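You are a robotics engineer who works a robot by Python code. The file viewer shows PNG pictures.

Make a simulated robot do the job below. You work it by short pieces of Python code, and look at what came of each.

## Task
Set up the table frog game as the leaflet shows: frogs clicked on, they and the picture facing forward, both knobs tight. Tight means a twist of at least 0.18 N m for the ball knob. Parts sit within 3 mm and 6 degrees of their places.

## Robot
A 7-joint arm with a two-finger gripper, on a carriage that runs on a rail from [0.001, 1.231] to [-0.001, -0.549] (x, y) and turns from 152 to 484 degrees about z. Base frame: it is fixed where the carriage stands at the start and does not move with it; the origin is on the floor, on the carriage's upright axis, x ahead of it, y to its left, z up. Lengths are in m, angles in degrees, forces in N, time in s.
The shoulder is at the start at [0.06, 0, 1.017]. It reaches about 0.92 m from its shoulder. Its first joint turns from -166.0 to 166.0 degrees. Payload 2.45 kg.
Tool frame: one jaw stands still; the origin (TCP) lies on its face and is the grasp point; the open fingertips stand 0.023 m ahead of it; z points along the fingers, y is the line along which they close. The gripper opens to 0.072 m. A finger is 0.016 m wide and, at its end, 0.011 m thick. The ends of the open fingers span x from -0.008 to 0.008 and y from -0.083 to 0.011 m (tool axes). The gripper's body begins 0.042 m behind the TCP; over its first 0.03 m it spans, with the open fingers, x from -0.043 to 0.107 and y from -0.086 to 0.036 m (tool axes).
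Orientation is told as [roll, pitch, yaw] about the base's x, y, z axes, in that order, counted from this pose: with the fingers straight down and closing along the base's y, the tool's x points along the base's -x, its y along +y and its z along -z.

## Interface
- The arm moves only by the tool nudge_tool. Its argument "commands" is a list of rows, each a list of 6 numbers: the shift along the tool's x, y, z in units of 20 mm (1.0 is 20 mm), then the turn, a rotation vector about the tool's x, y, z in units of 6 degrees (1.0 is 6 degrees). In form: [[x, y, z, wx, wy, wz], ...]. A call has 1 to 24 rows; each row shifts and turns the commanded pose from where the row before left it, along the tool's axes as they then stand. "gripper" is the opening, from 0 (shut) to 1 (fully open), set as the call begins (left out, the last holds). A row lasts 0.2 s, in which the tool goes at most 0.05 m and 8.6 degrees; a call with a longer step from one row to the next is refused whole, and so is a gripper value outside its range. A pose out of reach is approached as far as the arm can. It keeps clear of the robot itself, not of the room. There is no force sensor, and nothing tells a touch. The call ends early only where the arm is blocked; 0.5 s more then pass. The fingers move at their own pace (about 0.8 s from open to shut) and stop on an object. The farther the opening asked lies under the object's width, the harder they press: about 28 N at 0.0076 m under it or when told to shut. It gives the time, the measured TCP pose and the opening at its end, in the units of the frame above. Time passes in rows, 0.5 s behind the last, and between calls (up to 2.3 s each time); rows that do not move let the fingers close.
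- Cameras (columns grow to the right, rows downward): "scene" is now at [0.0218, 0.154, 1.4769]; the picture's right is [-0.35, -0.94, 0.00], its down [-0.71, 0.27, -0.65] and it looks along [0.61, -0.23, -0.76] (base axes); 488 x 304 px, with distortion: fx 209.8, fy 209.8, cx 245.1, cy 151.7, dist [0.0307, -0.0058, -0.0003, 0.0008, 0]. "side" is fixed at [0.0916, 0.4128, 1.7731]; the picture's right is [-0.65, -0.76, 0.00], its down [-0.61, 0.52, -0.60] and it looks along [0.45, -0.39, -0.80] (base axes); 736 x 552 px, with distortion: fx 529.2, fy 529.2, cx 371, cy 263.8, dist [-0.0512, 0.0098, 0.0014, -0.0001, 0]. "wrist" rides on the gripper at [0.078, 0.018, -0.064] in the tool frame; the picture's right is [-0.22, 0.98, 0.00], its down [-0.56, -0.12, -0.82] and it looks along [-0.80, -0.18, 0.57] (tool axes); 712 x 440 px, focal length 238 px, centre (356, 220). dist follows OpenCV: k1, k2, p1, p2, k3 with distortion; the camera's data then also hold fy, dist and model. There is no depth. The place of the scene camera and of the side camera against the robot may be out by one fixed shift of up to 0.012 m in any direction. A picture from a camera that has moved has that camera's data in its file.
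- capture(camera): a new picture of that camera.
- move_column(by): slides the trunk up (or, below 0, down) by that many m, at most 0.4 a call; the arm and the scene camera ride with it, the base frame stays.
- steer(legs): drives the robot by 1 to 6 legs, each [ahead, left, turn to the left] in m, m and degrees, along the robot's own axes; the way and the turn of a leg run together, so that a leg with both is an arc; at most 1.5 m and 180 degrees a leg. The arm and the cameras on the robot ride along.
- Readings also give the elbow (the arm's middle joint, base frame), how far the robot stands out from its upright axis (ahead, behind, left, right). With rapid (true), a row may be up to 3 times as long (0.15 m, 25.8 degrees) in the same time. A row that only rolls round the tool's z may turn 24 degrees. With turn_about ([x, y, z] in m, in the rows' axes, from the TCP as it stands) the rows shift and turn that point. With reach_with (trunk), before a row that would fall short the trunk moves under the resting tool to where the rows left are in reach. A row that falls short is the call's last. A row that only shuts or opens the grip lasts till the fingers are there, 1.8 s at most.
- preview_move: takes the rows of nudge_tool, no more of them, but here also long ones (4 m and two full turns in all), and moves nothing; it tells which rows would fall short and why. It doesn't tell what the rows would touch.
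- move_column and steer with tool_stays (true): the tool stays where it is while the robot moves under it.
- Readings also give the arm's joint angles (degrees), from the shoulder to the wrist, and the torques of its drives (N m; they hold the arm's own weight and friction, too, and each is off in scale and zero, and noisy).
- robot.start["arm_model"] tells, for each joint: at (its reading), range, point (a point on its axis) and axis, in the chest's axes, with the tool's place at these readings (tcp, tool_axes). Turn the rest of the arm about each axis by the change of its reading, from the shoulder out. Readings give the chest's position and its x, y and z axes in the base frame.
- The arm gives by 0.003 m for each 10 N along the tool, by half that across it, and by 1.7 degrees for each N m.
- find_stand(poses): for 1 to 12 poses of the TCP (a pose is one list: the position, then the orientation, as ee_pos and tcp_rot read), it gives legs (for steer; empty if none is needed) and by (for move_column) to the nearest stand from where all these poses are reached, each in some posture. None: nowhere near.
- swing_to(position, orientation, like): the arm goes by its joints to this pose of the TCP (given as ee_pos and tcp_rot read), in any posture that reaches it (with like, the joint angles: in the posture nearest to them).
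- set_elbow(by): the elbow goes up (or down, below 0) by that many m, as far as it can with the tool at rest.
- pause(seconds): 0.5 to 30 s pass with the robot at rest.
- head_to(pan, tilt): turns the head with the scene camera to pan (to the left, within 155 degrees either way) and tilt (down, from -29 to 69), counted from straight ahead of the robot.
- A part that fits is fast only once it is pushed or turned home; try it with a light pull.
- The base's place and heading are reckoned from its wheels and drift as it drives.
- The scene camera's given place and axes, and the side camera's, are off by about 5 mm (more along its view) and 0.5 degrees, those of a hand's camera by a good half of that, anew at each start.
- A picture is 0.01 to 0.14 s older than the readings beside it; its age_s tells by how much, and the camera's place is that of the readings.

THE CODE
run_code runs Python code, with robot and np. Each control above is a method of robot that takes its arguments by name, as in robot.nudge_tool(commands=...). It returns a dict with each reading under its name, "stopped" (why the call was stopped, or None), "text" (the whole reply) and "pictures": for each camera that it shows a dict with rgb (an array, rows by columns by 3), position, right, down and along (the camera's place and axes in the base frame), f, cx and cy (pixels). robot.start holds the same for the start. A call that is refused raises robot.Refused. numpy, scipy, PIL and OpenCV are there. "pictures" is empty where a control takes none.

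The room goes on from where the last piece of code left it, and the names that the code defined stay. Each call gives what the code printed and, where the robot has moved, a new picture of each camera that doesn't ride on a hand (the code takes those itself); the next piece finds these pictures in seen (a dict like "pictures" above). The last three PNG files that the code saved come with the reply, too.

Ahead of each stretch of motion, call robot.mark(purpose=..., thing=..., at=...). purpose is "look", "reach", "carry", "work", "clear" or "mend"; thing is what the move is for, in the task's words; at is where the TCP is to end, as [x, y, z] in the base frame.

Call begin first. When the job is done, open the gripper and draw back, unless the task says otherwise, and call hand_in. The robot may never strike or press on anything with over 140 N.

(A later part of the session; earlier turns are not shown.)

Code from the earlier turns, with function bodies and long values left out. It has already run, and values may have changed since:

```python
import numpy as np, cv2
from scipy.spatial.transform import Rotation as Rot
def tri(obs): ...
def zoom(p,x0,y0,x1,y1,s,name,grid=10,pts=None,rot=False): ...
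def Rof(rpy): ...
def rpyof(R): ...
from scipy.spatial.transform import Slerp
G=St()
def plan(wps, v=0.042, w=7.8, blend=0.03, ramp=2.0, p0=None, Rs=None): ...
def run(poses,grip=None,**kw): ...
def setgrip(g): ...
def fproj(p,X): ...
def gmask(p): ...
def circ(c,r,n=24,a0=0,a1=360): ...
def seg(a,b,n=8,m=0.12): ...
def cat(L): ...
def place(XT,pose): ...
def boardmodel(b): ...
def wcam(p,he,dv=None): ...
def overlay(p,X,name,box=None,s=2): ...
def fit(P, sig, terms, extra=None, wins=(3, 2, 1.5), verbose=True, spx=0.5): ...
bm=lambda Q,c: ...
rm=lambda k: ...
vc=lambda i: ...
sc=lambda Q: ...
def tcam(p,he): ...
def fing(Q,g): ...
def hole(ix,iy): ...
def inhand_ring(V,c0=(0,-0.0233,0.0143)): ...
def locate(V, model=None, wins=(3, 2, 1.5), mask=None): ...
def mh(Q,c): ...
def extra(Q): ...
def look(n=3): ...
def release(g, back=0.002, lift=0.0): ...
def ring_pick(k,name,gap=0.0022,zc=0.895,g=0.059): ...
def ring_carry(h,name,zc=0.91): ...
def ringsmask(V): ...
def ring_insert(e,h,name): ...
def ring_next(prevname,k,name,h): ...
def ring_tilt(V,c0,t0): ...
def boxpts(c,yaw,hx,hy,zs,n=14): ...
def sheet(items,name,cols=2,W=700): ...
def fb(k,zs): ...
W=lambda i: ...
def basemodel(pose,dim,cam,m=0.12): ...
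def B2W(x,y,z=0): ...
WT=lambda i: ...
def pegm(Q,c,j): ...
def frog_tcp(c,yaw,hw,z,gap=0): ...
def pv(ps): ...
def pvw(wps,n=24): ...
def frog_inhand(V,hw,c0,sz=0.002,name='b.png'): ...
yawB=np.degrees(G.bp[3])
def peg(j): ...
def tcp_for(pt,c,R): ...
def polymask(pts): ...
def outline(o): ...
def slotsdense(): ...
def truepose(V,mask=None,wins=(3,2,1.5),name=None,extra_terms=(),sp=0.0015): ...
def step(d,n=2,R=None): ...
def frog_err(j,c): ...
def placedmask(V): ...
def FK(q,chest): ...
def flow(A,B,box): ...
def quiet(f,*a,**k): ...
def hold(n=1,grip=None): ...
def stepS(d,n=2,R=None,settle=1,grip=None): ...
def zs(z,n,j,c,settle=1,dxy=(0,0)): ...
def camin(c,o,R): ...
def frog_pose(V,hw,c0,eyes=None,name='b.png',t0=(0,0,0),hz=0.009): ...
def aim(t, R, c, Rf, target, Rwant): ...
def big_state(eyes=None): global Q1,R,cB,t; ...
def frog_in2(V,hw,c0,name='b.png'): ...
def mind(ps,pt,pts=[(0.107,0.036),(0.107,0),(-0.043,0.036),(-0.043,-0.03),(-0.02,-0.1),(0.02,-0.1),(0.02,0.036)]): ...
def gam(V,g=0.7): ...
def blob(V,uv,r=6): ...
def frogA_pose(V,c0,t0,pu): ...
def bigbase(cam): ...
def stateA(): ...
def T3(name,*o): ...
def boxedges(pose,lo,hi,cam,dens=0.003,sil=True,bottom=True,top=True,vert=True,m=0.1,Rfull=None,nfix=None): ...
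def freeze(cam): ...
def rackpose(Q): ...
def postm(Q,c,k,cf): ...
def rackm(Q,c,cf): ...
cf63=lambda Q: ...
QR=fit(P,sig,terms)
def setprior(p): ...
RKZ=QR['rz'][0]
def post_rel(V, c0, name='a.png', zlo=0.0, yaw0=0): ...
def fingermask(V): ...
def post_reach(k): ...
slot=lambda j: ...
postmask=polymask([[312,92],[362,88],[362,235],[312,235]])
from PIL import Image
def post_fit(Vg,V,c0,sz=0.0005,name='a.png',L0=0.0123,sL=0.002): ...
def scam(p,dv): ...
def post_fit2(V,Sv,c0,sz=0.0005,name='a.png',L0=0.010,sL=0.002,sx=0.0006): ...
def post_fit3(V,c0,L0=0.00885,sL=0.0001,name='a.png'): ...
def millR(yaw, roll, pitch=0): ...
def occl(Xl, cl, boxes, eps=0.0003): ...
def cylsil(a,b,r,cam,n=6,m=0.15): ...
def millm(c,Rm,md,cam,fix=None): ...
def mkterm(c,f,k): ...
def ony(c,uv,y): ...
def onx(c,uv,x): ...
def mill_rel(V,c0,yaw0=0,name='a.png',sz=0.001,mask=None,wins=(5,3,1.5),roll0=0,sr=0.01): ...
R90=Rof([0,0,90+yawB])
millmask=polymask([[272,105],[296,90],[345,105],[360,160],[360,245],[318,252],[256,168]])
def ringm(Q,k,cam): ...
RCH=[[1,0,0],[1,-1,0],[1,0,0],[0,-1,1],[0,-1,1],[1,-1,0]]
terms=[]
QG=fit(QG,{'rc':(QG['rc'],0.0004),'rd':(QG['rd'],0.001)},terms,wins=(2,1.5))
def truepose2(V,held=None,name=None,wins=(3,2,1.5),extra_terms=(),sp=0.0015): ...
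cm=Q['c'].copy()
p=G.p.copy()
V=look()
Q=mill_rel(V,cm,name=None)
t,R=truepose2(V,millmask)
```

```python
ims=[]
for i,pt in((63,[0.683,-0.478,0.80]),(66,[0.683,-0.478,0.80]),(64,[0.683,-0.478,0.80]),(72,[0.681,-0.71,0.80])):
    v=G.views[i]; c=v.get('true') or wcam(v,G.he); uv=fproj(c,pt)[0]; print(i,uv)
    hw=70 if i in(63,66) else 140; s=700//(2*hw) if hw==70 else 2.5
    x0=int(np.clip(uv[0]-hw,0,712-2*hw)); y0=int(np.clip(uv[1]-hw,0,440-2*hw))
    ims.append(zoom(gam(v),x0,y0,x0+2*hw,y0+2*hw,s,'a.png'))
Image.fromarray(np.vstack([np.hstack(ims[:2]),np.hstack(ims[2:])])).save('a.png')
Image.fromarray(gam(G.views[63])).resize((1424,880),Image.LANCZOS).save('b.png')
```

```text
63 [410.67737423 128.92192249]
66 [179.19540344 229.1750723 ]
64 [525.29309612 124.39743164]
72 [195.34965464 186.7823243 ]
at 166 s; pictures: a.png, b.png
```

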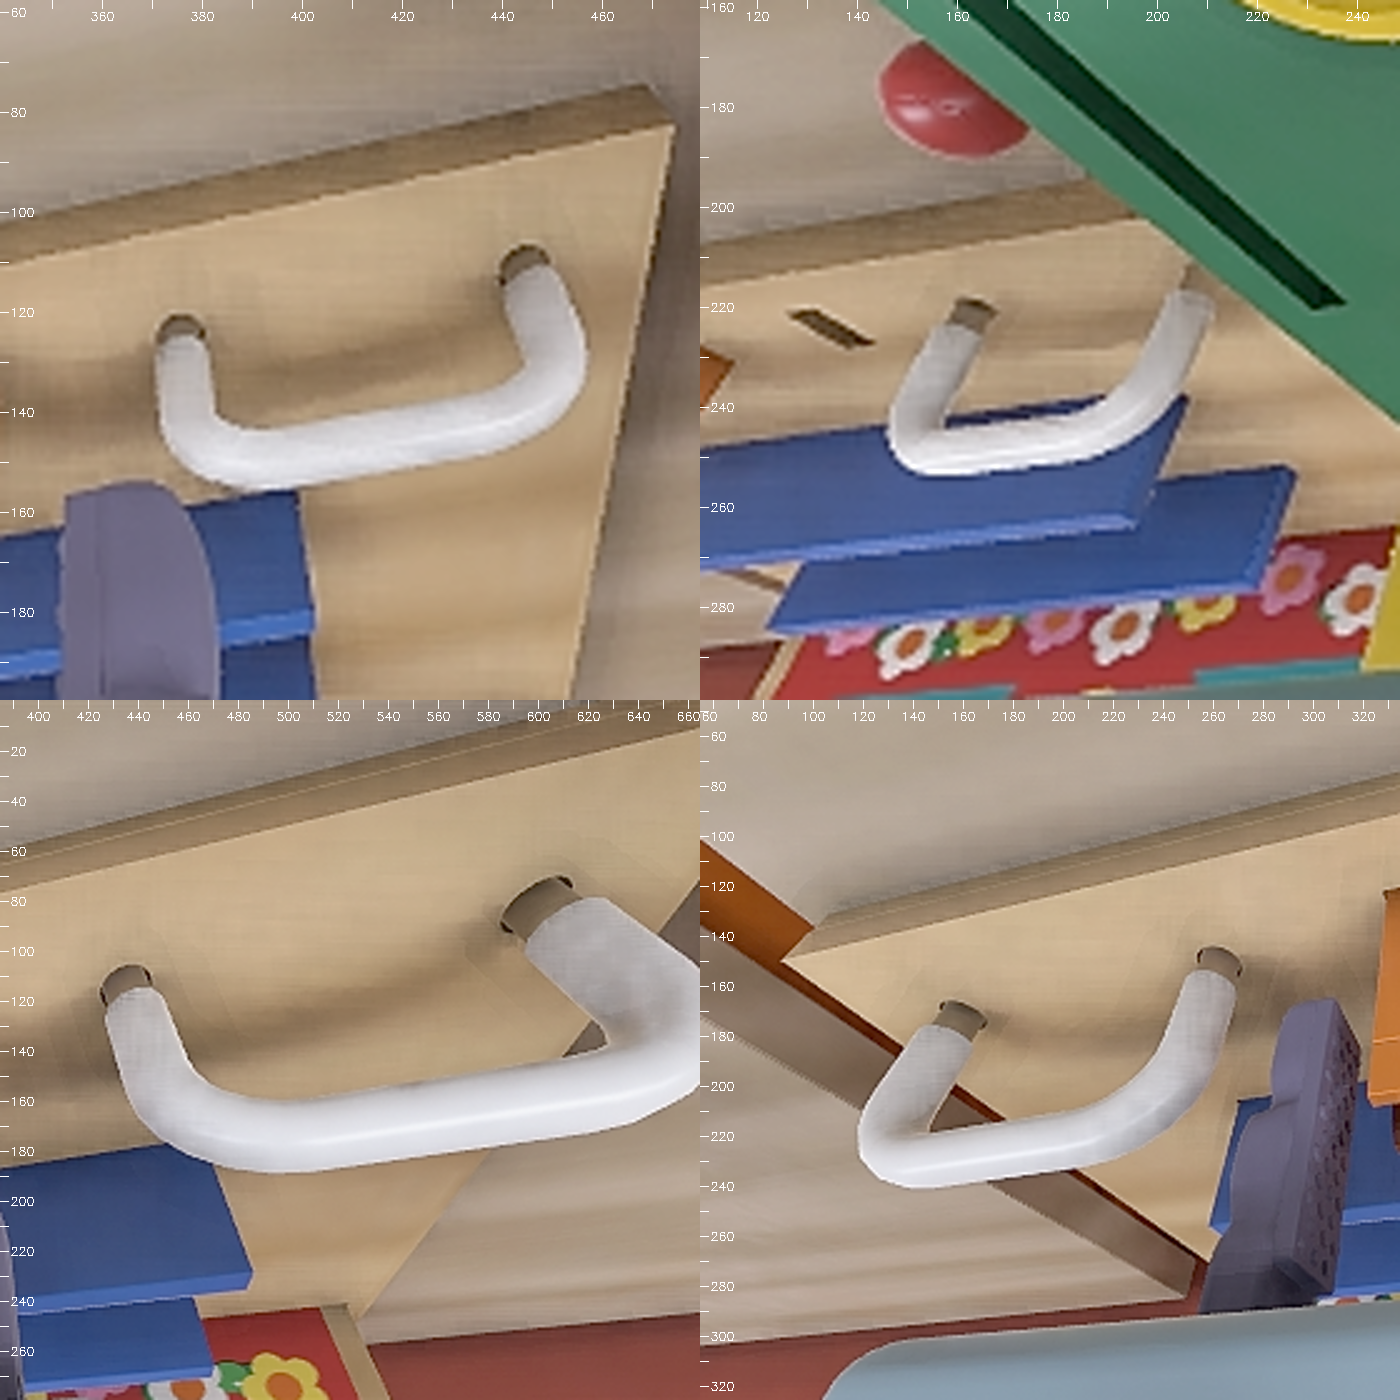

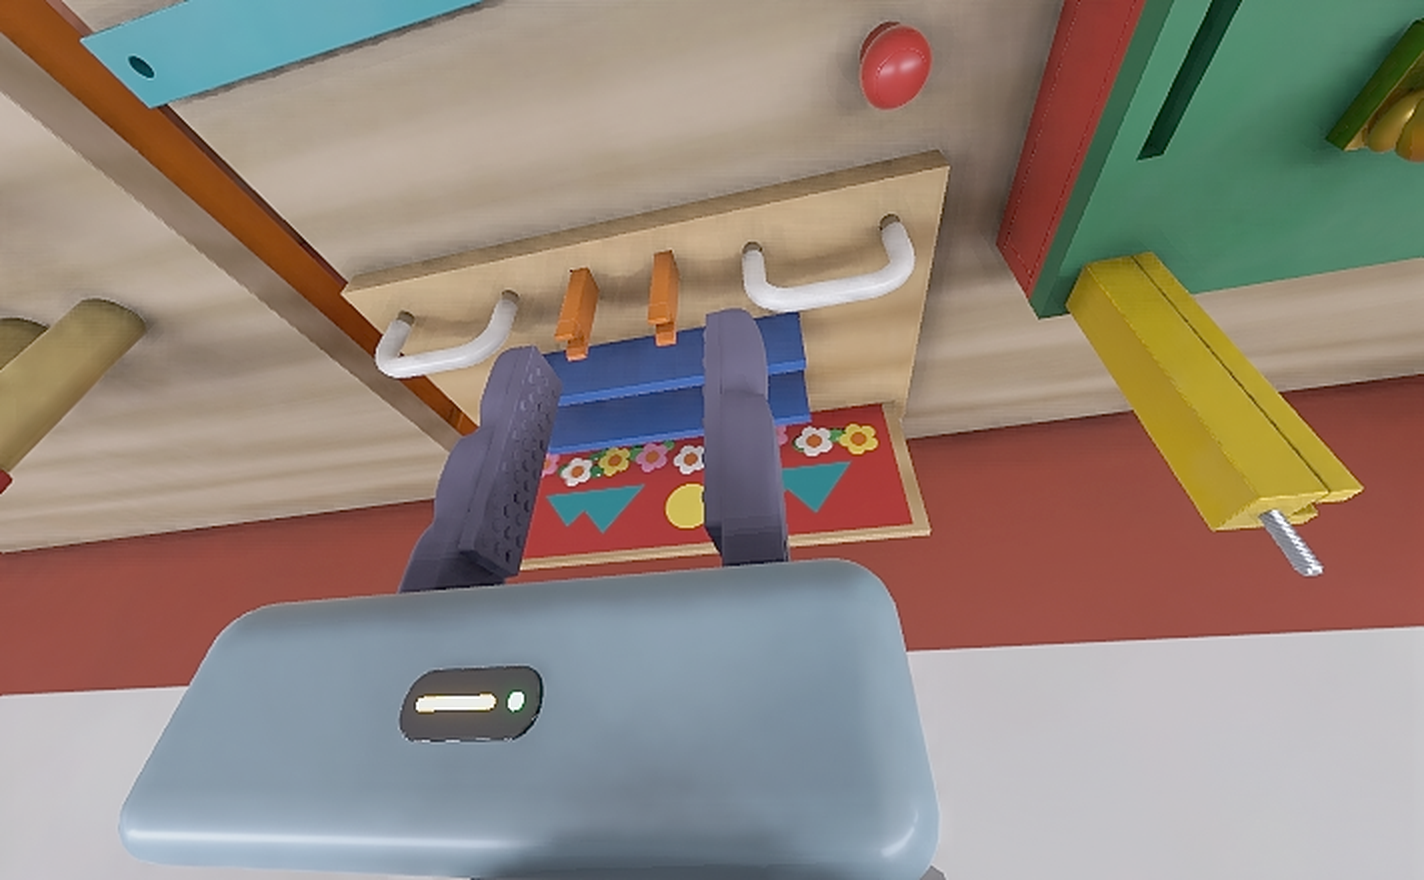

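```python
def tubesil(P,T,r,cam):
    v=np.array(cam)-P; v=v-T*(v*T).sum(1)[:,None]; D=np.linalg.norm(v,axis=1)[:,None]; v=v/D; w=np.cross(T,v); s=r/D; cc=np.sqrt(1-s*s)
    return np.vstack([P+r*(s*v+cc*w),P+r*(s*v-cc*w)]),np.vstack([T,T])
def hoopm(c,Rh,hd,cam,pinlo=0.0,pins=True,tips=None):
    # local: y along the bar, z up, origin midway between the pins at rack-top level
    s,H,rt,rb,sh,rp=hd; cl=Rh.T@(np.array(cam['position'])-c); L=[]
    for k in(1,-1):
        L.append(tubesil(*seg([0,k*s,sh],[0,k*s,H-rb],6,0.15),rt,cl))
        a=np.radians(np.linspace(10,80,5)); L.append(tubesil(np.c_[0*a,k*(s-rb+rb*np.cos(a)),H-rb+rb*np.sin(a)],np.c_[0*a,-k*np.sin(a),np.cos(a)],rt,cl))
        az=np.degrees(np.arctan2(cl[1]-k*s,cl[0])); L.append(circ([0,k*s,sh],rt,7,az-65,az+65))
        if pins: L.append(tubesil(*seg([0,k*s,pinlo],[0,k*s,sh-0.002],5,0.1),rp,cl))
        if tips is not None: L.append(circ([0,k*s,tips[0]],tips[1],9,az-70,az+70))
    L.append(tubesil(*seg([0,-s+rb,H],[0,s-rb,H],12,0.03),rt,cl))
    X,T=cat(L); return X@Rh.T+c,T@Rh.T
cT=G.views[63]['true']
print(tri([(cT,(415,144.5)),(G.views[66]['true'],(178,247))]))
PH={'A':[0.6834,-0.4778,-0.013],'B':[0.6806,-0.7093,-0.013],'hd':[0.038,0.036,0.0053,0.013,0.005,0.0045]}
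hp=lambda Q,k:(np.r_[Q[k][:2],RKZ],Rot.from_euler('z',Q[k][2]).as_matrix())
HV=[(63,'A'),(63,'B'),(66,'A'),(66,'B'),(64,'A'),(72,'B')]
sheet([((G.views[i].get('true') or W(i)),hoopm(*hp(PH,k),PH['hd'],G.views[i].get('true') or W(i),pins=False)[0]) for i,k in HV],'a.png',3,460)
```

```text
(array([ 0.68908526, -0.47602409,  0.82239659]), [array([0.7, 2. ]), array([-0.9, -1.4])])
at 166 s; pictures: a.png
```

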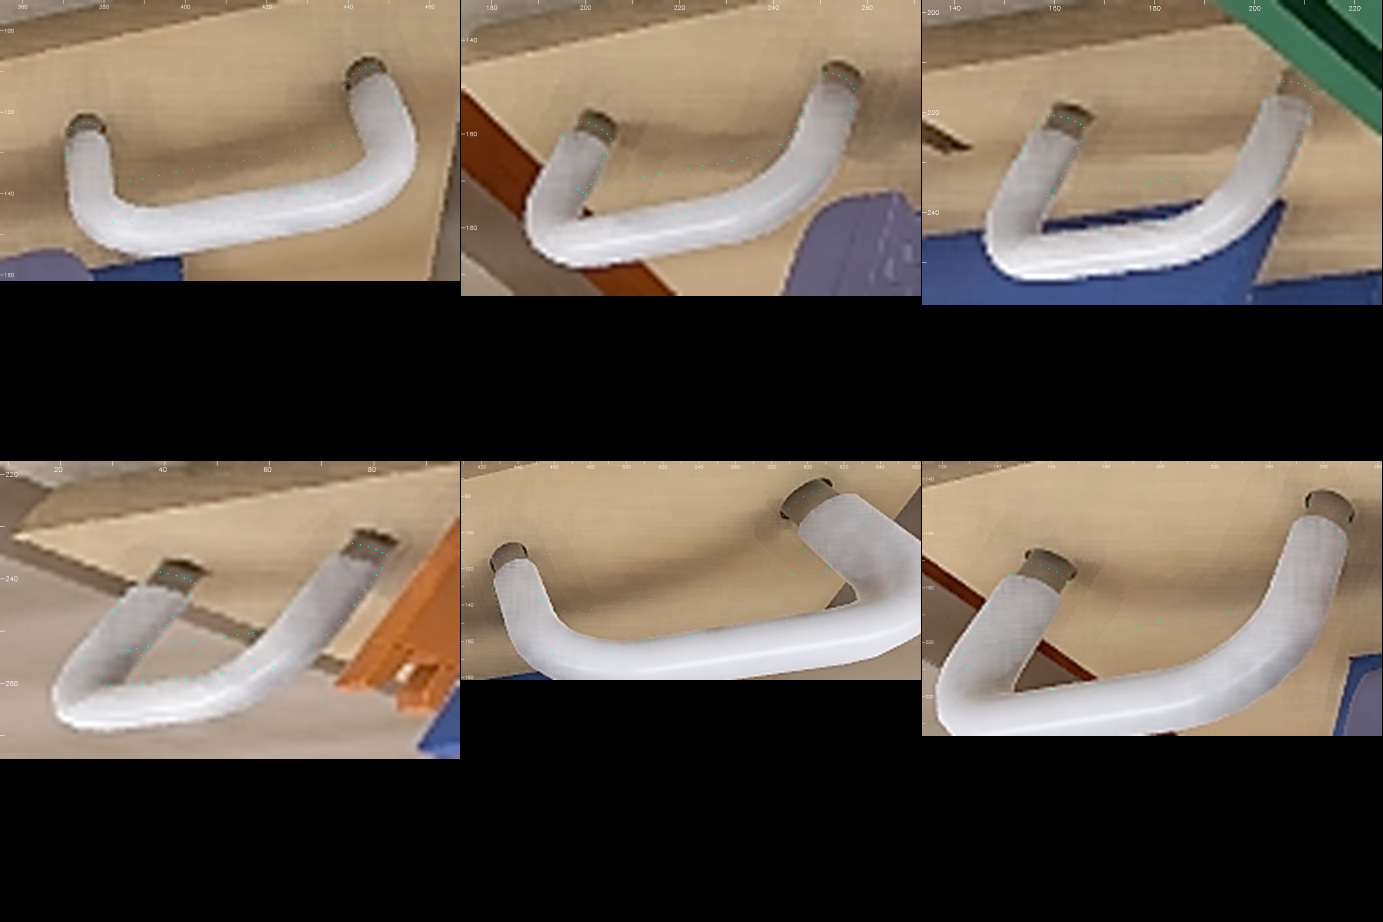

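```python
PH={'A':[0.6834,-0.4778,-0.013],'B':[0.6806,-0.7093,-0.013],'hd':[0.038,0.050,0.005,0.016,0.0085,0.0045],'rk':QR['rk'],'rz':QR['rz'],'rd':QR['rd'],'v64':np.zeros(6),'v72':np.zeros(6)}
def vc(i):
    v=G.views[i]
    return (lambda Q:v['true']) if 'true' in v else (lambda Q:wcam(v,G.he,Q['v%d'%i]))
terms=[(vc(i),(lambda k,i:lambda Q,c:hoopm(*hp(Q,k),Q['hd'],vc(i)(PH),pins=False))(k,i),dict(mask=gmask(G.views[i]),chan=[-0.3,0,1],name='%d%s'%(i,k))) for i,k in HV]
for i in(63,64,72): terms.append((vc(i),lambda Q,c:rackm(Q,c,c),dict(mask=gmask(G.views[i]),name='rack%d'%i)))
sg={'A':(PH['A'],[.002,.002,.02]),'B':(PH['B'],[.002,.002,.02]),'hd':(PH['hd'],[.0001,.004,.001,.004,.003,.0001]),'v64':(0,[.001]*3+[.002]*3),'v72':(0,[.001]*3+[.002]*3)}
QH=fit(PH,sg,terms,wins=(5,3,2,1.5))
sheet([(t[0](QH),t[1](QH,0)[0]) for t in terms[:6]],'a.png',2,700)
```

```text
63A n81 0.14 | 63B n70 0.12 | 66A n75 0.15 | 66B n74 0.14 | 64A n77 0.11 | 72B n81 0.14 | rack63 n49 0.11 | rack64 n46 0.10 | rack72 n38 0.08
   A [ 683.36 -477.19  -12.66] +- [0.09 0.08 1.4 ]
   B [ 680.4  -708.2   -14.92] +- [0.1  0.19 1.53]
   hd [38.06 49.71  5.96 19.86 10.14  4.5 ] +- [0.05 0.1  0.02 0.17 0.13 0.1 ]
   v64 [ 1.13 -0.48 -0.71 -1.07  1.48  0.07] +- [0.08 0.14 0.09 0.62 1.24 0.51]
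   v72 [ 0.68 -0.79 -0.98  0.5   0.13  0.21] +- [0.07 0.2  0.1  0.83 1.49 0.61]
at 166 s; pictures: none, as the robot has not moved
```

```python
hd=np.array([0.038,0.0497,0.006,0.020,0.0101,0.0045]); G.boxes.append((0,0,0.02,0.044,0.025,0.066))
def hoop_reach(k):
    Rr=Rof([0,0,90+np.degrees(QH[k][2])]); return np.r_[QH[k][:2],RKZ+hd[1]+0.013]+Rr@np.array([-0.004,0.006+0.005,0]),Rr
tg,Rr=hoop_reach('A')
p0=G.p+G.R@np.array([0,0.003,-0.001])
wps=[(p0+[0,0,0.05],G.R),(np.array([0.56,-0.33,0.937]),R90),(np.array([0.625,-0.46,0.92]),Rr),(tg+[0,0,0.05],Rr),(tg+[0,0,0.004],Rr)]
ps=plan(wps,blend=0.02,p0=p0); print(len(ps),mind(ps,np.array([0.703,-0.349]))); pv(ps)
robot.mark(purpose='clear',thing='purple mill',at=list(map(float,p0+[0,0,0.05])))
release(0.034,back=0.003,lift=0.001)
robot.mark(purpose='reach',thing='white hoop',at=list(map(float,tg)))
r=run(ps); V=look(); i_pre=len(G.views)-1
RB=np.array([[0,1.,0],[1,0,0],[0,0,-1]])  # hoop local -> tool
def hoop_rel(V,c0,t0=(0,0,0),name='a.png',sc=(0.003,0.003,0.001),st=(0.03,0.01,0.02),mask=None,wins=(6,3,1.5),**kw):
    # c = centre of the top bar in the tool frame
    cam=tcam(V,G.he)
    def m(Q,c):
        Rh=Rot.from_rotvec(Q['t']).as_matrix()@RB; return hoopm(Q['c']-Rh@[0,0,hd[1]],Rh,hd,cam,**kw)
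    Q=fit({'c':c0,'t':t0},{'c':(c0,sc),'t':(t0,st)},[(lambda Q:cam,m,dict(mask=gmask(V) if mask is None else mask))],wins=wins,spx=0.3)
    if name: overlay(cam,m(Q,0)[0],name,'auto')
    return Q
c_=G.R.T@(np.r_[QH['A'][:2],RKZ+hd[1]]-G.p); print(c_)
Q=hoop_rel(V,c_,pins=False)
Image.fromarray(gam(V)).resize((1424,880),Image.LANCZOS).save('b.png')
```

```text
13 0.025411811984284556
every row is in reach
t 166.5 cmd [ 0.5317 -0.1699  0.8875] [ 0.   0.2 90.1] ee [0.5325, -0.1703, 0.8889] [0.1, 0.0, 89.7] d(mm) [ 0.8 -0.4  1.4] grip 0.0335 stop None
   q [-15.5, 45.4, 23.0, 95.2, -37.0, 51.7, -54.0] tau [-0.6, -23.74, 2.1, -6.65, -0.05, -0.03, 0.0] chest z 1.0176
t 169.5 cmd [ 0.6724 -0.473   0.8452] [ 0.   0.  89.3] ee [0.6732, -0.4741, 0.8456] [0.1, -0.1, 89.2] d(mm) [ 0.8 -1.1  0.4] grip 0.0335 stop None
   q [13.9, 56.2, 20.9, 79.0, -38.3, 57.4, -91.0] tau [-0.38, -27.51, 2.36, -6.4, 0.01, -0.21, 0.12] chest z 1.0176
view 83 tool by cam [ 0.6729 -0.4724  0.8454] [ 0.21  0.05 89.37] d(mm) [0.5 0.6 0.2]
[ 0.004 -0.011  0.017]
 n54 0.14
   c [  1.96 -11.54  17.48] +- [0.14 0.1  0.26]
   t [-1.51 -4.67  0.35] +- [2.58 4.94 1.74]
at 170 s; pictures: scene, side, a.png, b.png
```

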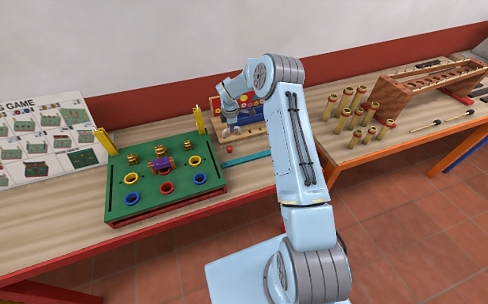

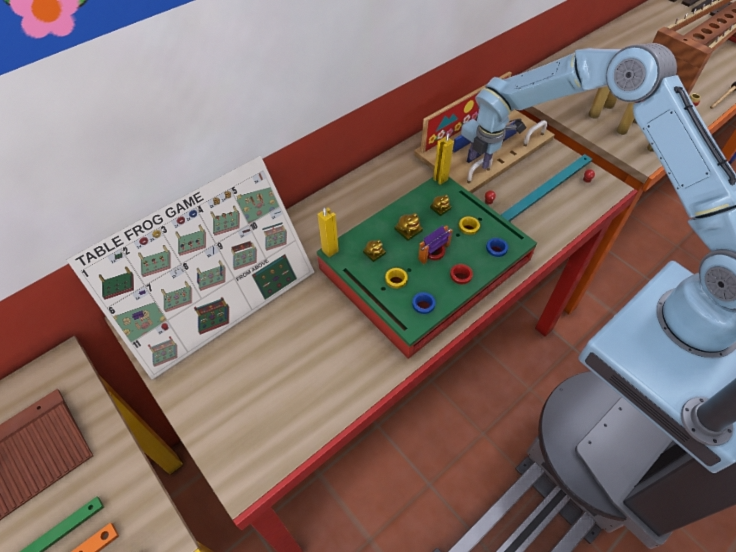

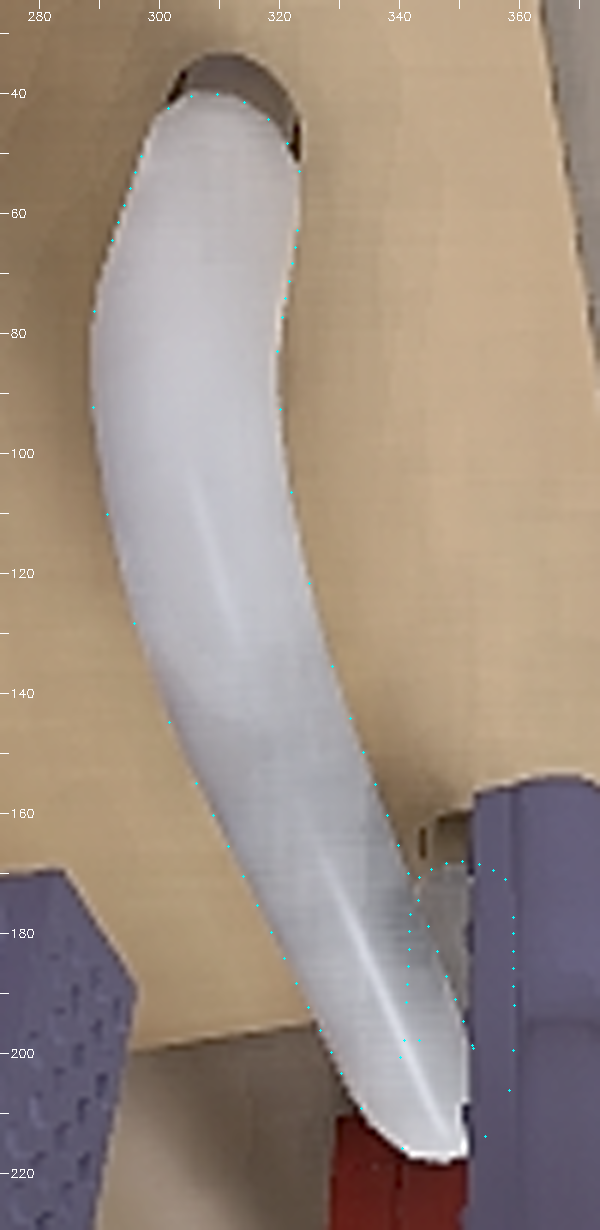

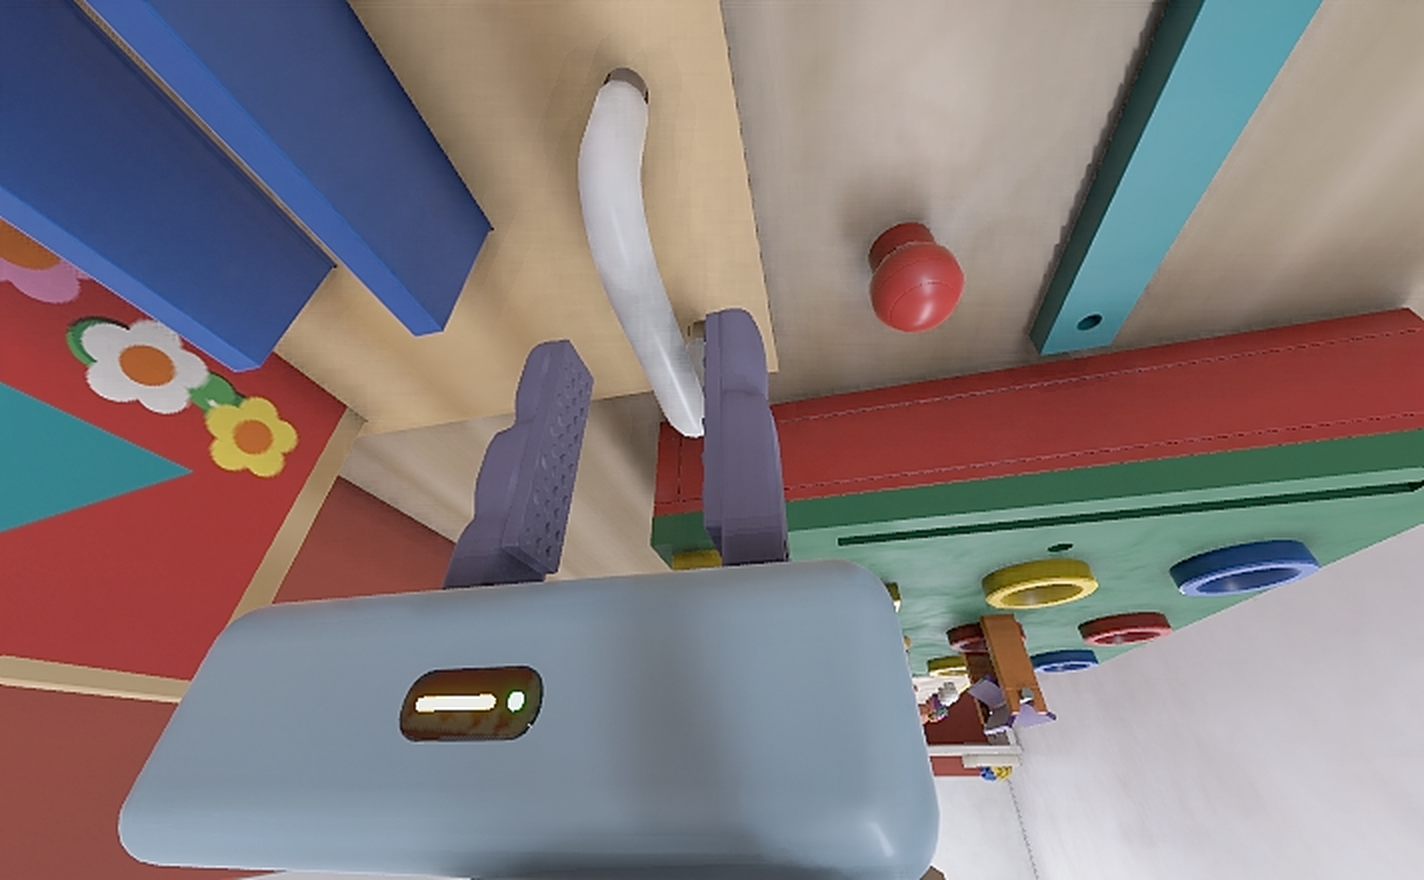

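```python
d=G.R@np.array([-0.0005,-0.0051,0.0050]); stepS(d,1,settle=0); setgrip(0.0); V=look(); i_g=len(G.views)-1
Q=hoop_rel(V,[0.0025,-0.006,0.0127],pins=False,mask=fingermask(V))
```

```text
t 170.2 cmd [ 0.6775 -0.4726  0.8402] [ 0.   0.  89.3] ee [0.6782, -0.4723, 0.8397] [0.1, -0.1, 89.2] d(mm) [ 0.7  0.3 -0.5] grip 0.0335 stop None
   q [13.5, 57.3, 20.7, 77.6, -38.5, 57.8, -91.2] tau [-0.98, -26.91, 2.36, -6.9, -0.12, -0.09, 0.09] chest z 1.0176
t 170.9 cmd [ 0.6775 -0.4726  0.8402] [ 0.   0.  89.3] ee [0.6767, -0.474, 0.8392] [0.1, -0.1, 89.2] d(mm) [-0.8 -1.4 -1. ] grip 0.0104 stop None
   q [13.6, 57.3, 20.7, 77.6, -38.5, 57.7, -91.2] tau [-0.76, -27.46, 2.44, -6.78, -0.07, -0.15, 0.1] chest z 1.0176
view 84 tool by cam [ 0.6763 -0.4719  0.84  ] [ 0.14  0.03 89.28] d(mm) [-1.2  0.8 -0.1]
 n47 0.13
   c [ 1.86 -6.06 12.42] +- [0.21 0.15 0.38]
   t [ 6.84 -1.02  0.36] +- [2.49 6.41 2.66]
at 171 s; pictures: scene, side, a.png
```

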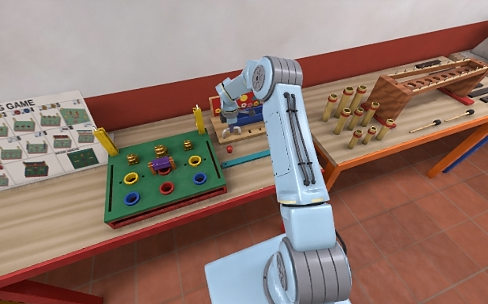

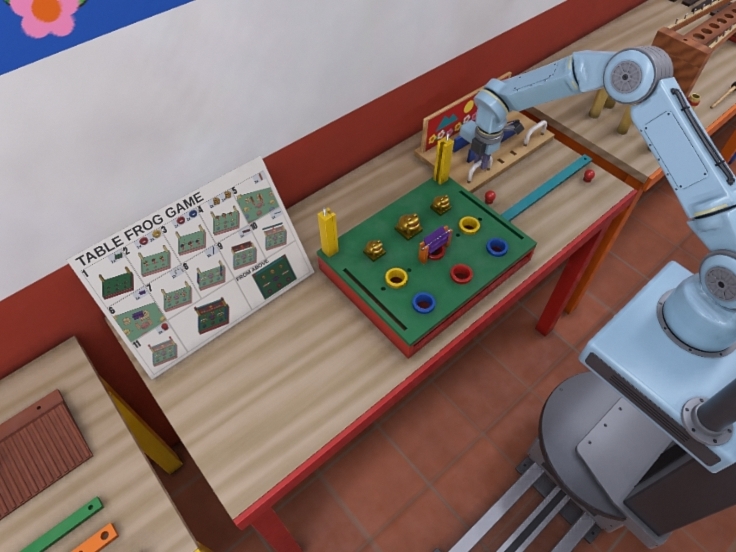

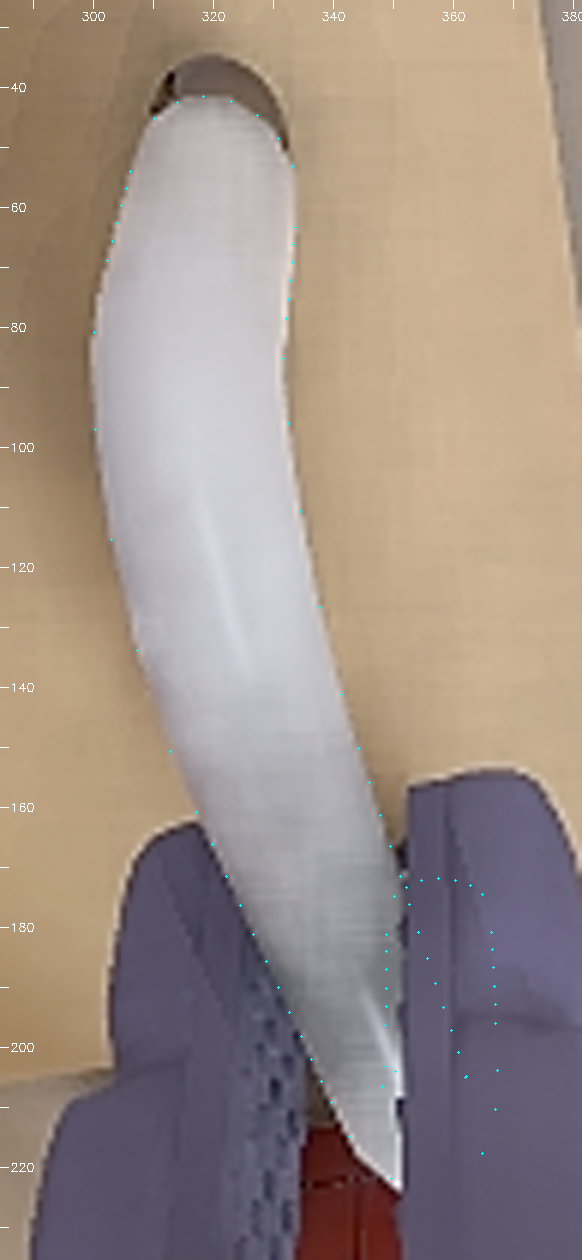

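```python
def boxpts(lo,hi,d=0.006):
    g=[np.linspace(a,b,max(2,int(np.ceil((b-a)/d))+1)) for a,b in zip(lo,hi)]; P=np.stack(np.meshgrid(*g),-1).reshape(-1,3)
    return P[((P==np.array(lo))|(P==np.array(hi))).any(1)]
def bdist(P,lo,hi): return np.linalg.norm(np.maximum(np.maximum(np.array(lo)-P,P-np.array(hi)),0),axis=1)
OB={'ypR':([0.688,-0.365,0.83],[0.718,-0.333,0.962]),'studR':([0.698,-0.357,0.96],[0.708,-0.345,0.990]),'ypL':([0.688,-0.006,0.83],[0.718,0.026,0.962]),'studL':([0.698,0.005,0.96],[0.708,0.017,0.990]),
    'mill':([0.529,-0.214,0.83],[0.570,-0.126,0.895]),'frogM':([0.606,-0.196,0.83],[0.663,-0.144,0.89]),'frogR':([0.612,-0.296,0.83],[0.657,-0.254,0.88]),'frogL':([0.612,-0.086,0.83],[0.657,-0.044,0.88]),
    'ringsF':([0.44,-0.31,0.83],[0.489,-0.03,0.841]),'ringsM':([0.525,-0.31,0.83],[0.574,-0.03,0.841]),'board':([0.414,-0.371,0.76],[0.725,0.031,0.8302]),
    'wall1':([0.729,-0.694,0.76],[0.741,-0.491,0.823]),'wall2':([0.784,-0.694,0.76],[0.796,-0.491,0.823]),'pic':([0.838,-0.767,0.76],[0.853,-0.421,0.892]),'rack':([0.655,-0.777,0.76],[0.875,-0.411,0.7785]),
    'hoopB':([0.674,-0.753,0.76],[0.687,-0.663,0.835]),'knob1':([0.595,-0.459,0.76],[0.627,-0.427,0.795]),'leaflet':([0.72,0.045,0.76],[0.87,0.463,1.027]),'backwall':([0.93,-2,0],[1.0,2,2])}
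def handpts(g):
    return {'fingers':np.vstack([boxpts([-0.008,0,-0.042],[0.008,0.012,0.023]),boxpts([-0.008,-g-0.012,-0.042],[0.008,-g,0.023]),boxpts([-0.009,-g-0.019,-0.042],[0.009,0.019,-0.005])]),
            'body':np.vstack([boxpts([-0.043,-0.086,-0.072],[0.043,0.036,-0.042]),boxpts([0.04,-0.01,-0.095],[0.107,0.036,-0.042]),boxpts([-0.055,-0.086,-0.2],[0.055,0.055,-0.072],0.01)])}
def clear(ps,g=0.02,held=None,skip=(),thr=0.03,p0=None,R0_=None):
    H=handpts(g)
    if held is not None: H['held']=held
    full=[(G.p if p0 is None else p0,G.R if R0_ is None else R0_)]+list(ps); out={}
    for i in range(len(full)-1):
        sl=Slerp([0,1],Rot.from_matrix(np.array([full[i][1],full[i+1][1]])))
        for u in(0.33,0.67,1):
            p=full[i][0]*(1-u)+full[i+1][0]*u; R_=sl(u).as_matrix()
            for hn,P in H.items():
                Pw=P@R_.T+p
                for on,(lo,hi) in OB.items():
                    if on in skip: continue
                    d=bdist(Pw,lo,hi).min()
                    if d<thr and d<out.get((hn,on),(9,))[0]: out[(hn,on)]=(d,i)
    print('clear:',', '.join('%s-%s %.0fmm@%d'%(a,b,d*1e3,i) for (a,b),(d,i) in sorted(out.items(),key=lambda e:e[1][0])))
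    return out
ch=Q['c'].copy(); hoopbox=boxpts(ch+[-0.044,-0.006,-0.006],ch+[0.044,0.006,0.060])
ctip=ch+[0,0,0.059]; tg=tcp_for(B2W(0,0.115,0.016),ctip,R90)+[-0.0008,0.0003,0]
p0=G.p+[0,0,0.014]
wps=[(G.p+[0,0,0.08],G.R),(np.array([0.575,-0.37,0.985]),R90),(np.r_[tg[:2],0.985],R90),(tg,R90)]
ps=[(G.p+[0,0,0.004],G.R),(p0,G.R)]+plan(wps,blend=0.03,p0=p0,v=0.04); print(len(ps),tg); _=clear(ps,0.012,hoopbox); pv(ps)
```

```text
20 [ 0.54277332 -0.0529509   0.91762853]
clear: held-rack 0mm@0, held-ringsM 4mm@19, held-board 15mm@19, held-mill 15mm@16, body-studR 16mm@7, fingers-wall1 29mm@0
every row is in reach
at 171 s; pictures: scene, side
```

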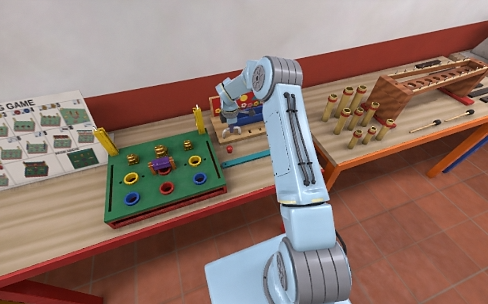

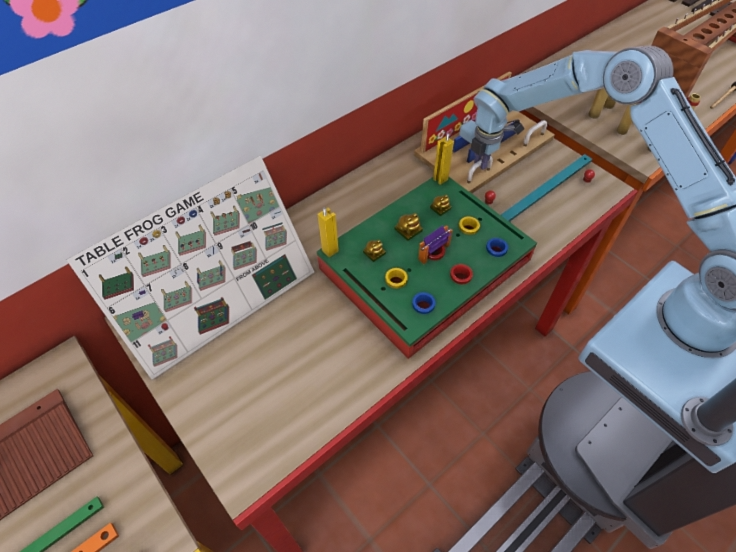

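```python
wps=[(G.p+[0,0,0.08],G.R),(np.array([0.555,-0.385,0.99]),R90),(np.r_[tg[:2],0.99],R90),(tg,R90)]
ps=[(G.p+[0,0,0.004],G.R),(p0,G.R)]+plan(wps,blend=0.03,p0=p0,v=0.04); o=clear(ps,0.012,hoopbox)
assert all(d>0.018 for (a,b),(d,i) in o.items() if b not in('rack','ringsM','board'))
robot.mark(purpose='carry',thing='white hoop',at=list(map(float,tg+[0,0,-0.028])))
r=run(ps+[ps[-1]]); V=look()
Q=hoop_rel(V,ch,pins=False,mask=fingermask(V))
Image.fromarray(gam(V)).resize((1424,880),Image.LANCZOS).save('b.png')
zoom(gam(V),290,5,360,75,12,'c.png')
```

```text
clear: held-rack 0mm@0, held-ringsM 4mm@19, held-board 15mm@19, held-mill 20mm@16, body-studR 27mm@7, fingers-wall1 29mm@0
t 175.3 cmd [ 0.5428 -0.053   0.9176] [ 0.   0.  89.9] ee [0.5447, -0.0535, 0.9191] [0.1, -0.1, 89.7] d(mm) [ 1.9 -0.5  1.5] grip 0.0104 stop None
   q [-26.5, 52.1, 24.0, 73.9, -40.8, 68.7, -54.9] tau [-0.68, -27.52, 2.68, -7.19, 0.0, -0.16, 0.1] chest z 1.018
view 85 tool by cam [ 0.5434 -0.0537  0.9176] [-0.05  0.06 89.84] d(mm) [ 0.6 -0.8 -0. ]
 n48 0.08
   c [ 1.93 -5.98 12.14] +- [0.2  0.1  0.31]
   t [8.79 1.27 2.31] +- [2.35 6.44 1.68]
at 175 s; pictures: scene, side, a.png, b.png, c.png
```

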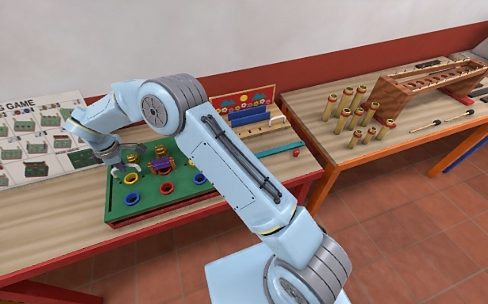

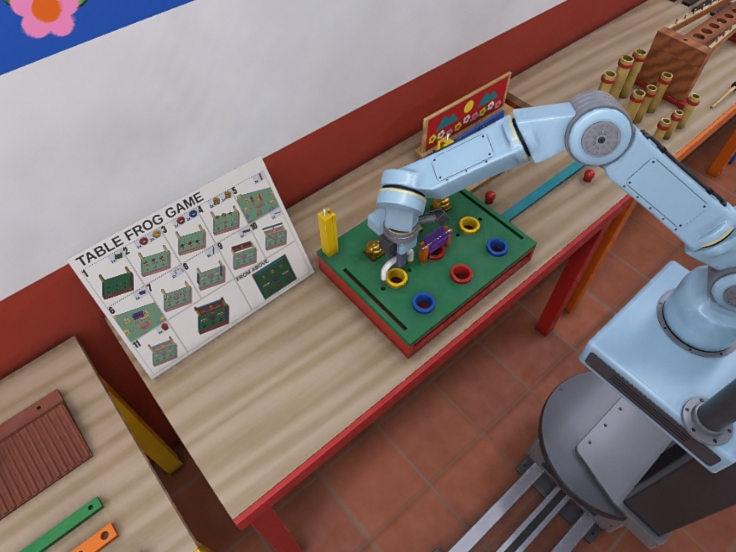

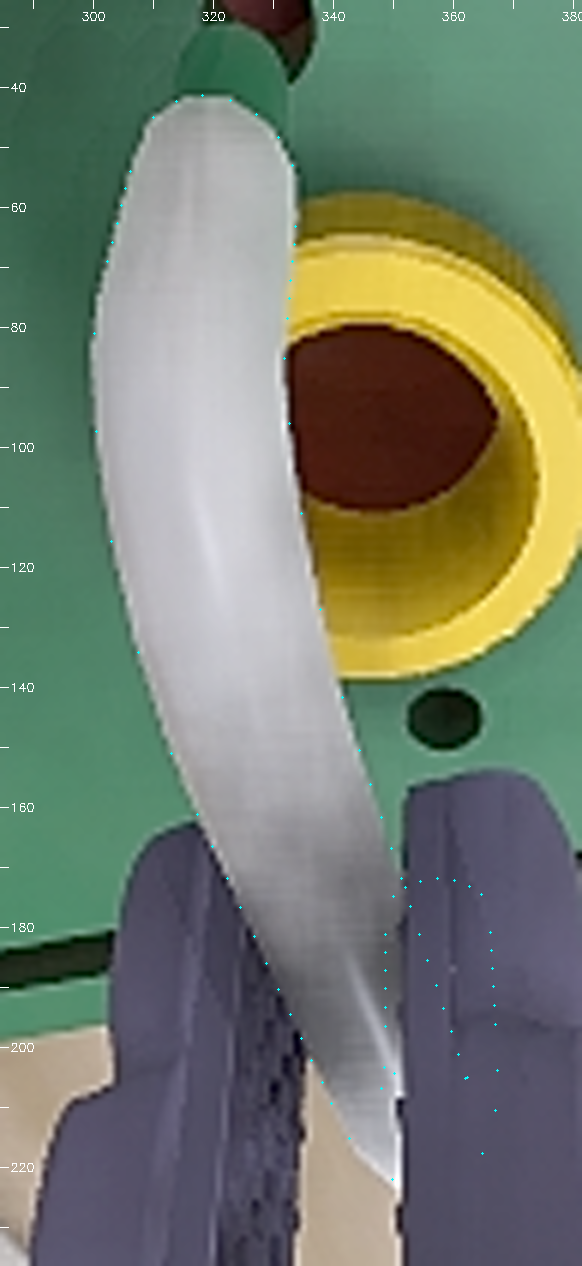

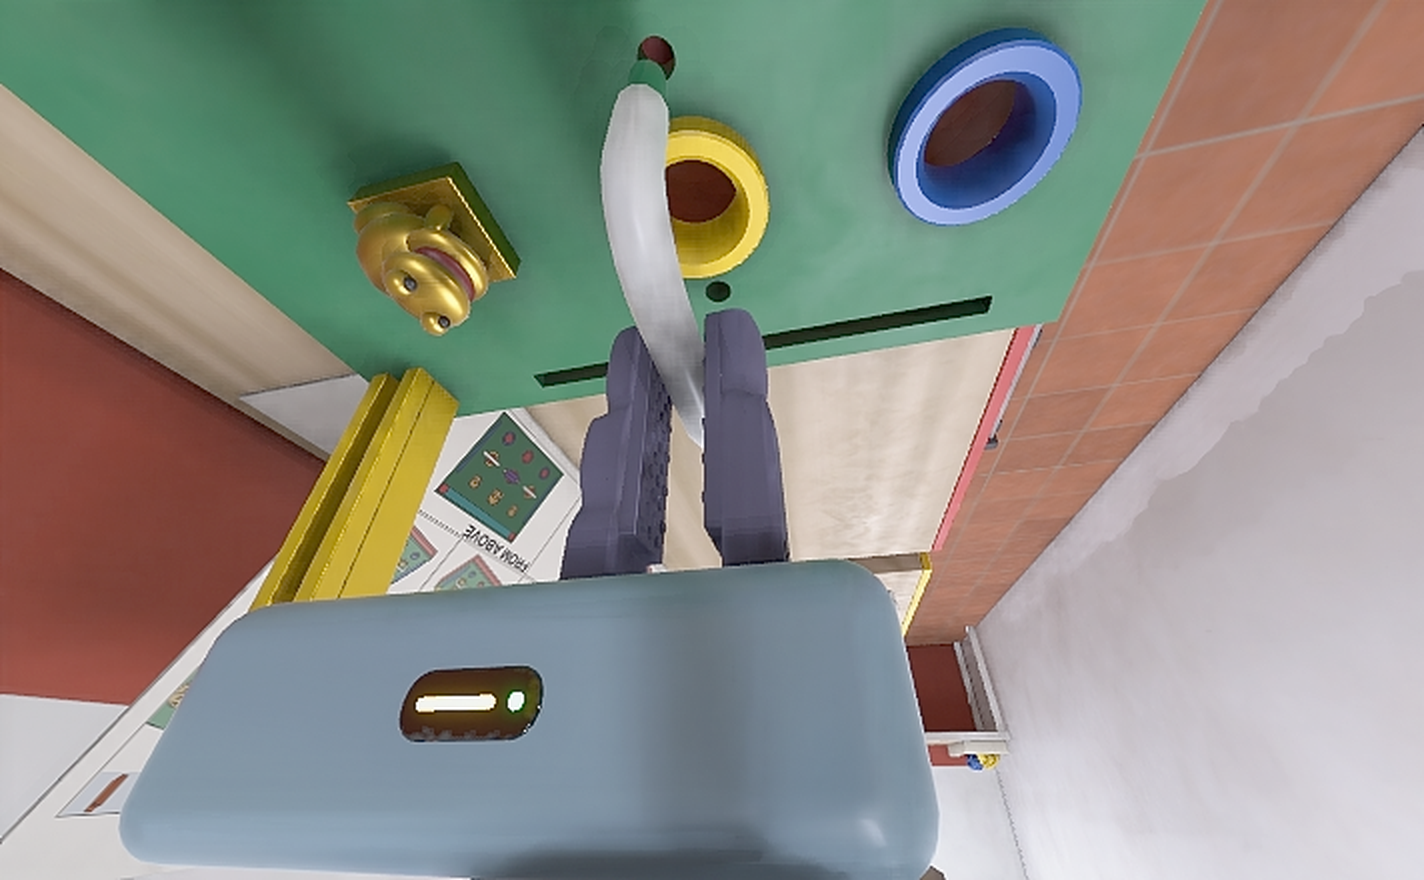

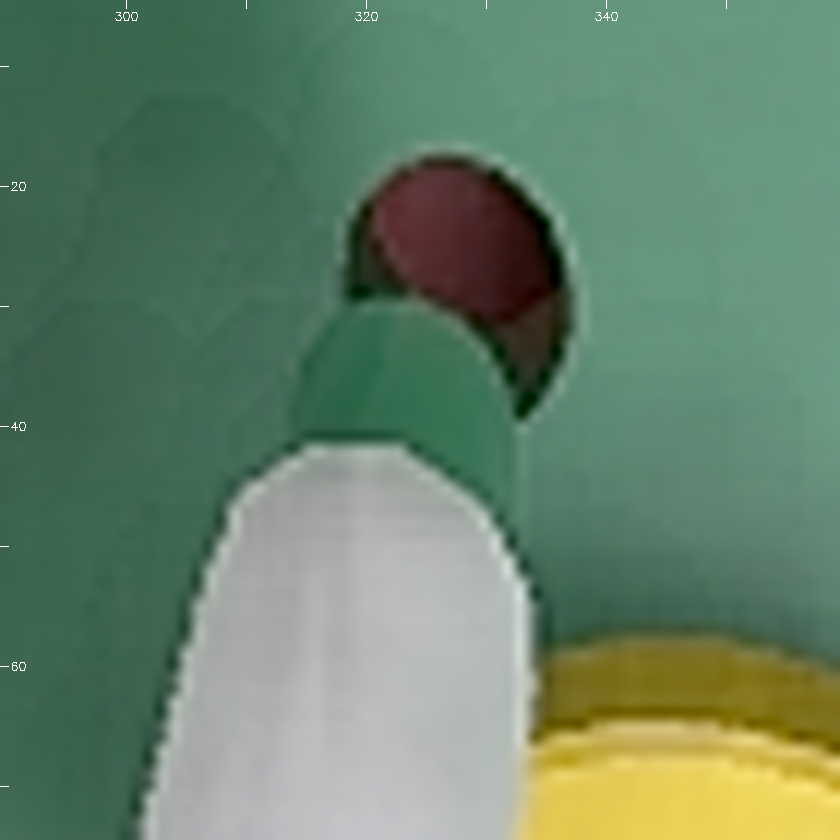

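```python
def hoop_tip(V,Q0,zt0=-0.009,szt=0.003,rp0=0.0045,srp=0.0005,name='a.png',spitch=0.004):
    cam=tcam(V,G.he)
    def RH(Q): return Rot.from_rotvec(Q['t']).as_matrix()@RB
    def m(Q,c): Rh=RH(Q); return hoopm(Q['c']-Rh@[0,0,hd[1]],Rh,hd,cam,pins=False)
    def mt(Q,c):
        Rh=RH(Q); o=Q['c']-Rh@[0,0,hd[1]]; cl=Rh.T@(cam['position']-o); az=np.degrees(np.arctan2(cl[1]-hd[0],cl[0]))
        X,T=circ([0,hd[0],Q['tip'][0]],Q['tip'][1],16,az-85,az+85); return X@Rh.T+o,T@Rh.T
    P={'c':Q0['c'],'t':Q0['t'],'tip':[zt0,rp0]}
    Q=fit(P,{'c':(Q0['c'],[.002,.002,.0005]),'t':([Q0['t'][0],0,0],[.03,spitch,.003]),'tip':([zt0,rp0],[szt,srp])},[(lambda Q:cam,m,dict(mask=fingermask(V))),(lambda Q:cam,mt,dict(name='tip',thr=4))],wins=(3,2,1.2),spx=0.3)
    Rh=RH(Q); tips=[Q['c']+Rh@[0,k*hd[0],Q['tip'][0]-hd[1]] for k in(1,-1)]
    if name: overlay(cam,np.vstack([m(Q,0)[0],mt(Q,0)[0]]),name,(290,10,360,80),12)
    print('tips',(np.array(tips)*1e3).round(2).tolist()); return Q,tips,Rh
Qh,tips,Rh=hoop_tip(V,Q)
hoopmask=polymask([[311,36],[318,27],[328,28],[336,42],[337,100],[353,165],[353,226],[335,215],[303,135],[297,80]])
t,R=truepose(V,hoopmask|ringsmask(V)|placedmask(V))
hh=lambda j:[B2W(0,j*0.115-0.038),B2W(0,j*0.115+0.038)]
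def hooperr(t,R,j): 
    e=np.array([t+R@a-b for a,b in zip(tips,hh(j))]); print('tips-holes mm',(e*1e3).round(2).tolist()); return e
e=hooperr(t,R,1)
t,R=truepose2(V,hoopmask,name='b.png'); e=hooperr(t,R,1); print(G.b)
```

```text
n47 0.07 | tip n16 0.05
   c [ 1.98 -5.95 12.07] +- [0.13 0.09 0.26]
   t [8.26 0.24 1.24] +- [1.76 3.24 1.45]
   tip [-9.01  4.51] +- [0.47 0.09]
tips [[39.99, -6.39, 70.78], [-36.01, -6.48, 70.79]]
holes n27 0.11 | outl n23 0.13 | slots n35 0.10
   v [ 1.16  0.27  0.25 -0.06  0.64 -1.25] +- [0.2  0.22 0.13 1.67 1.11 1.26]
true tool [ 0.5443 -0.0538  0.9184] [ 0.06 -0.01 89.72] err vs cmd mm [ 1.49 -0.89  0.76]
tips-holes mm [[0.81, -0.73, 17.39], [1.15, -0.73, 17.39]]
holes n27 0.10 | outl n23 0.14 | slots n35 0.14 | r0 n15 0.31 | r1 n0 0.00 | r2 n0 0.00 | r3 n0 0.00 | r4 n27 0.25 | r5 n0 0.00
   v [ 0.89  0.58  0.24 -1.83 -0.24 -4.39] +- [0.17 0.17 0.13 1.44 1.06 1.07]
true tool [ 0.544  -0.0535  0.9184] [ 0.01  0.09 89.54] err vs cmd mm [ 1.22 -0.58  0.75]
tips-holes mm [[0.48, -0.56, 17.46], [1.05, -0.56, 17.32]]
[ 0.11511967  0.08485376  0.0197558   0.0380589   0.00487033  0.0359943   0.00935017  0.00534049  0.18420901 -0.00497677  0.10046213  0.0044804   0.13502055  0.19999943  0.175     ]
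at 175 s; pictures: a.png, b.png
```

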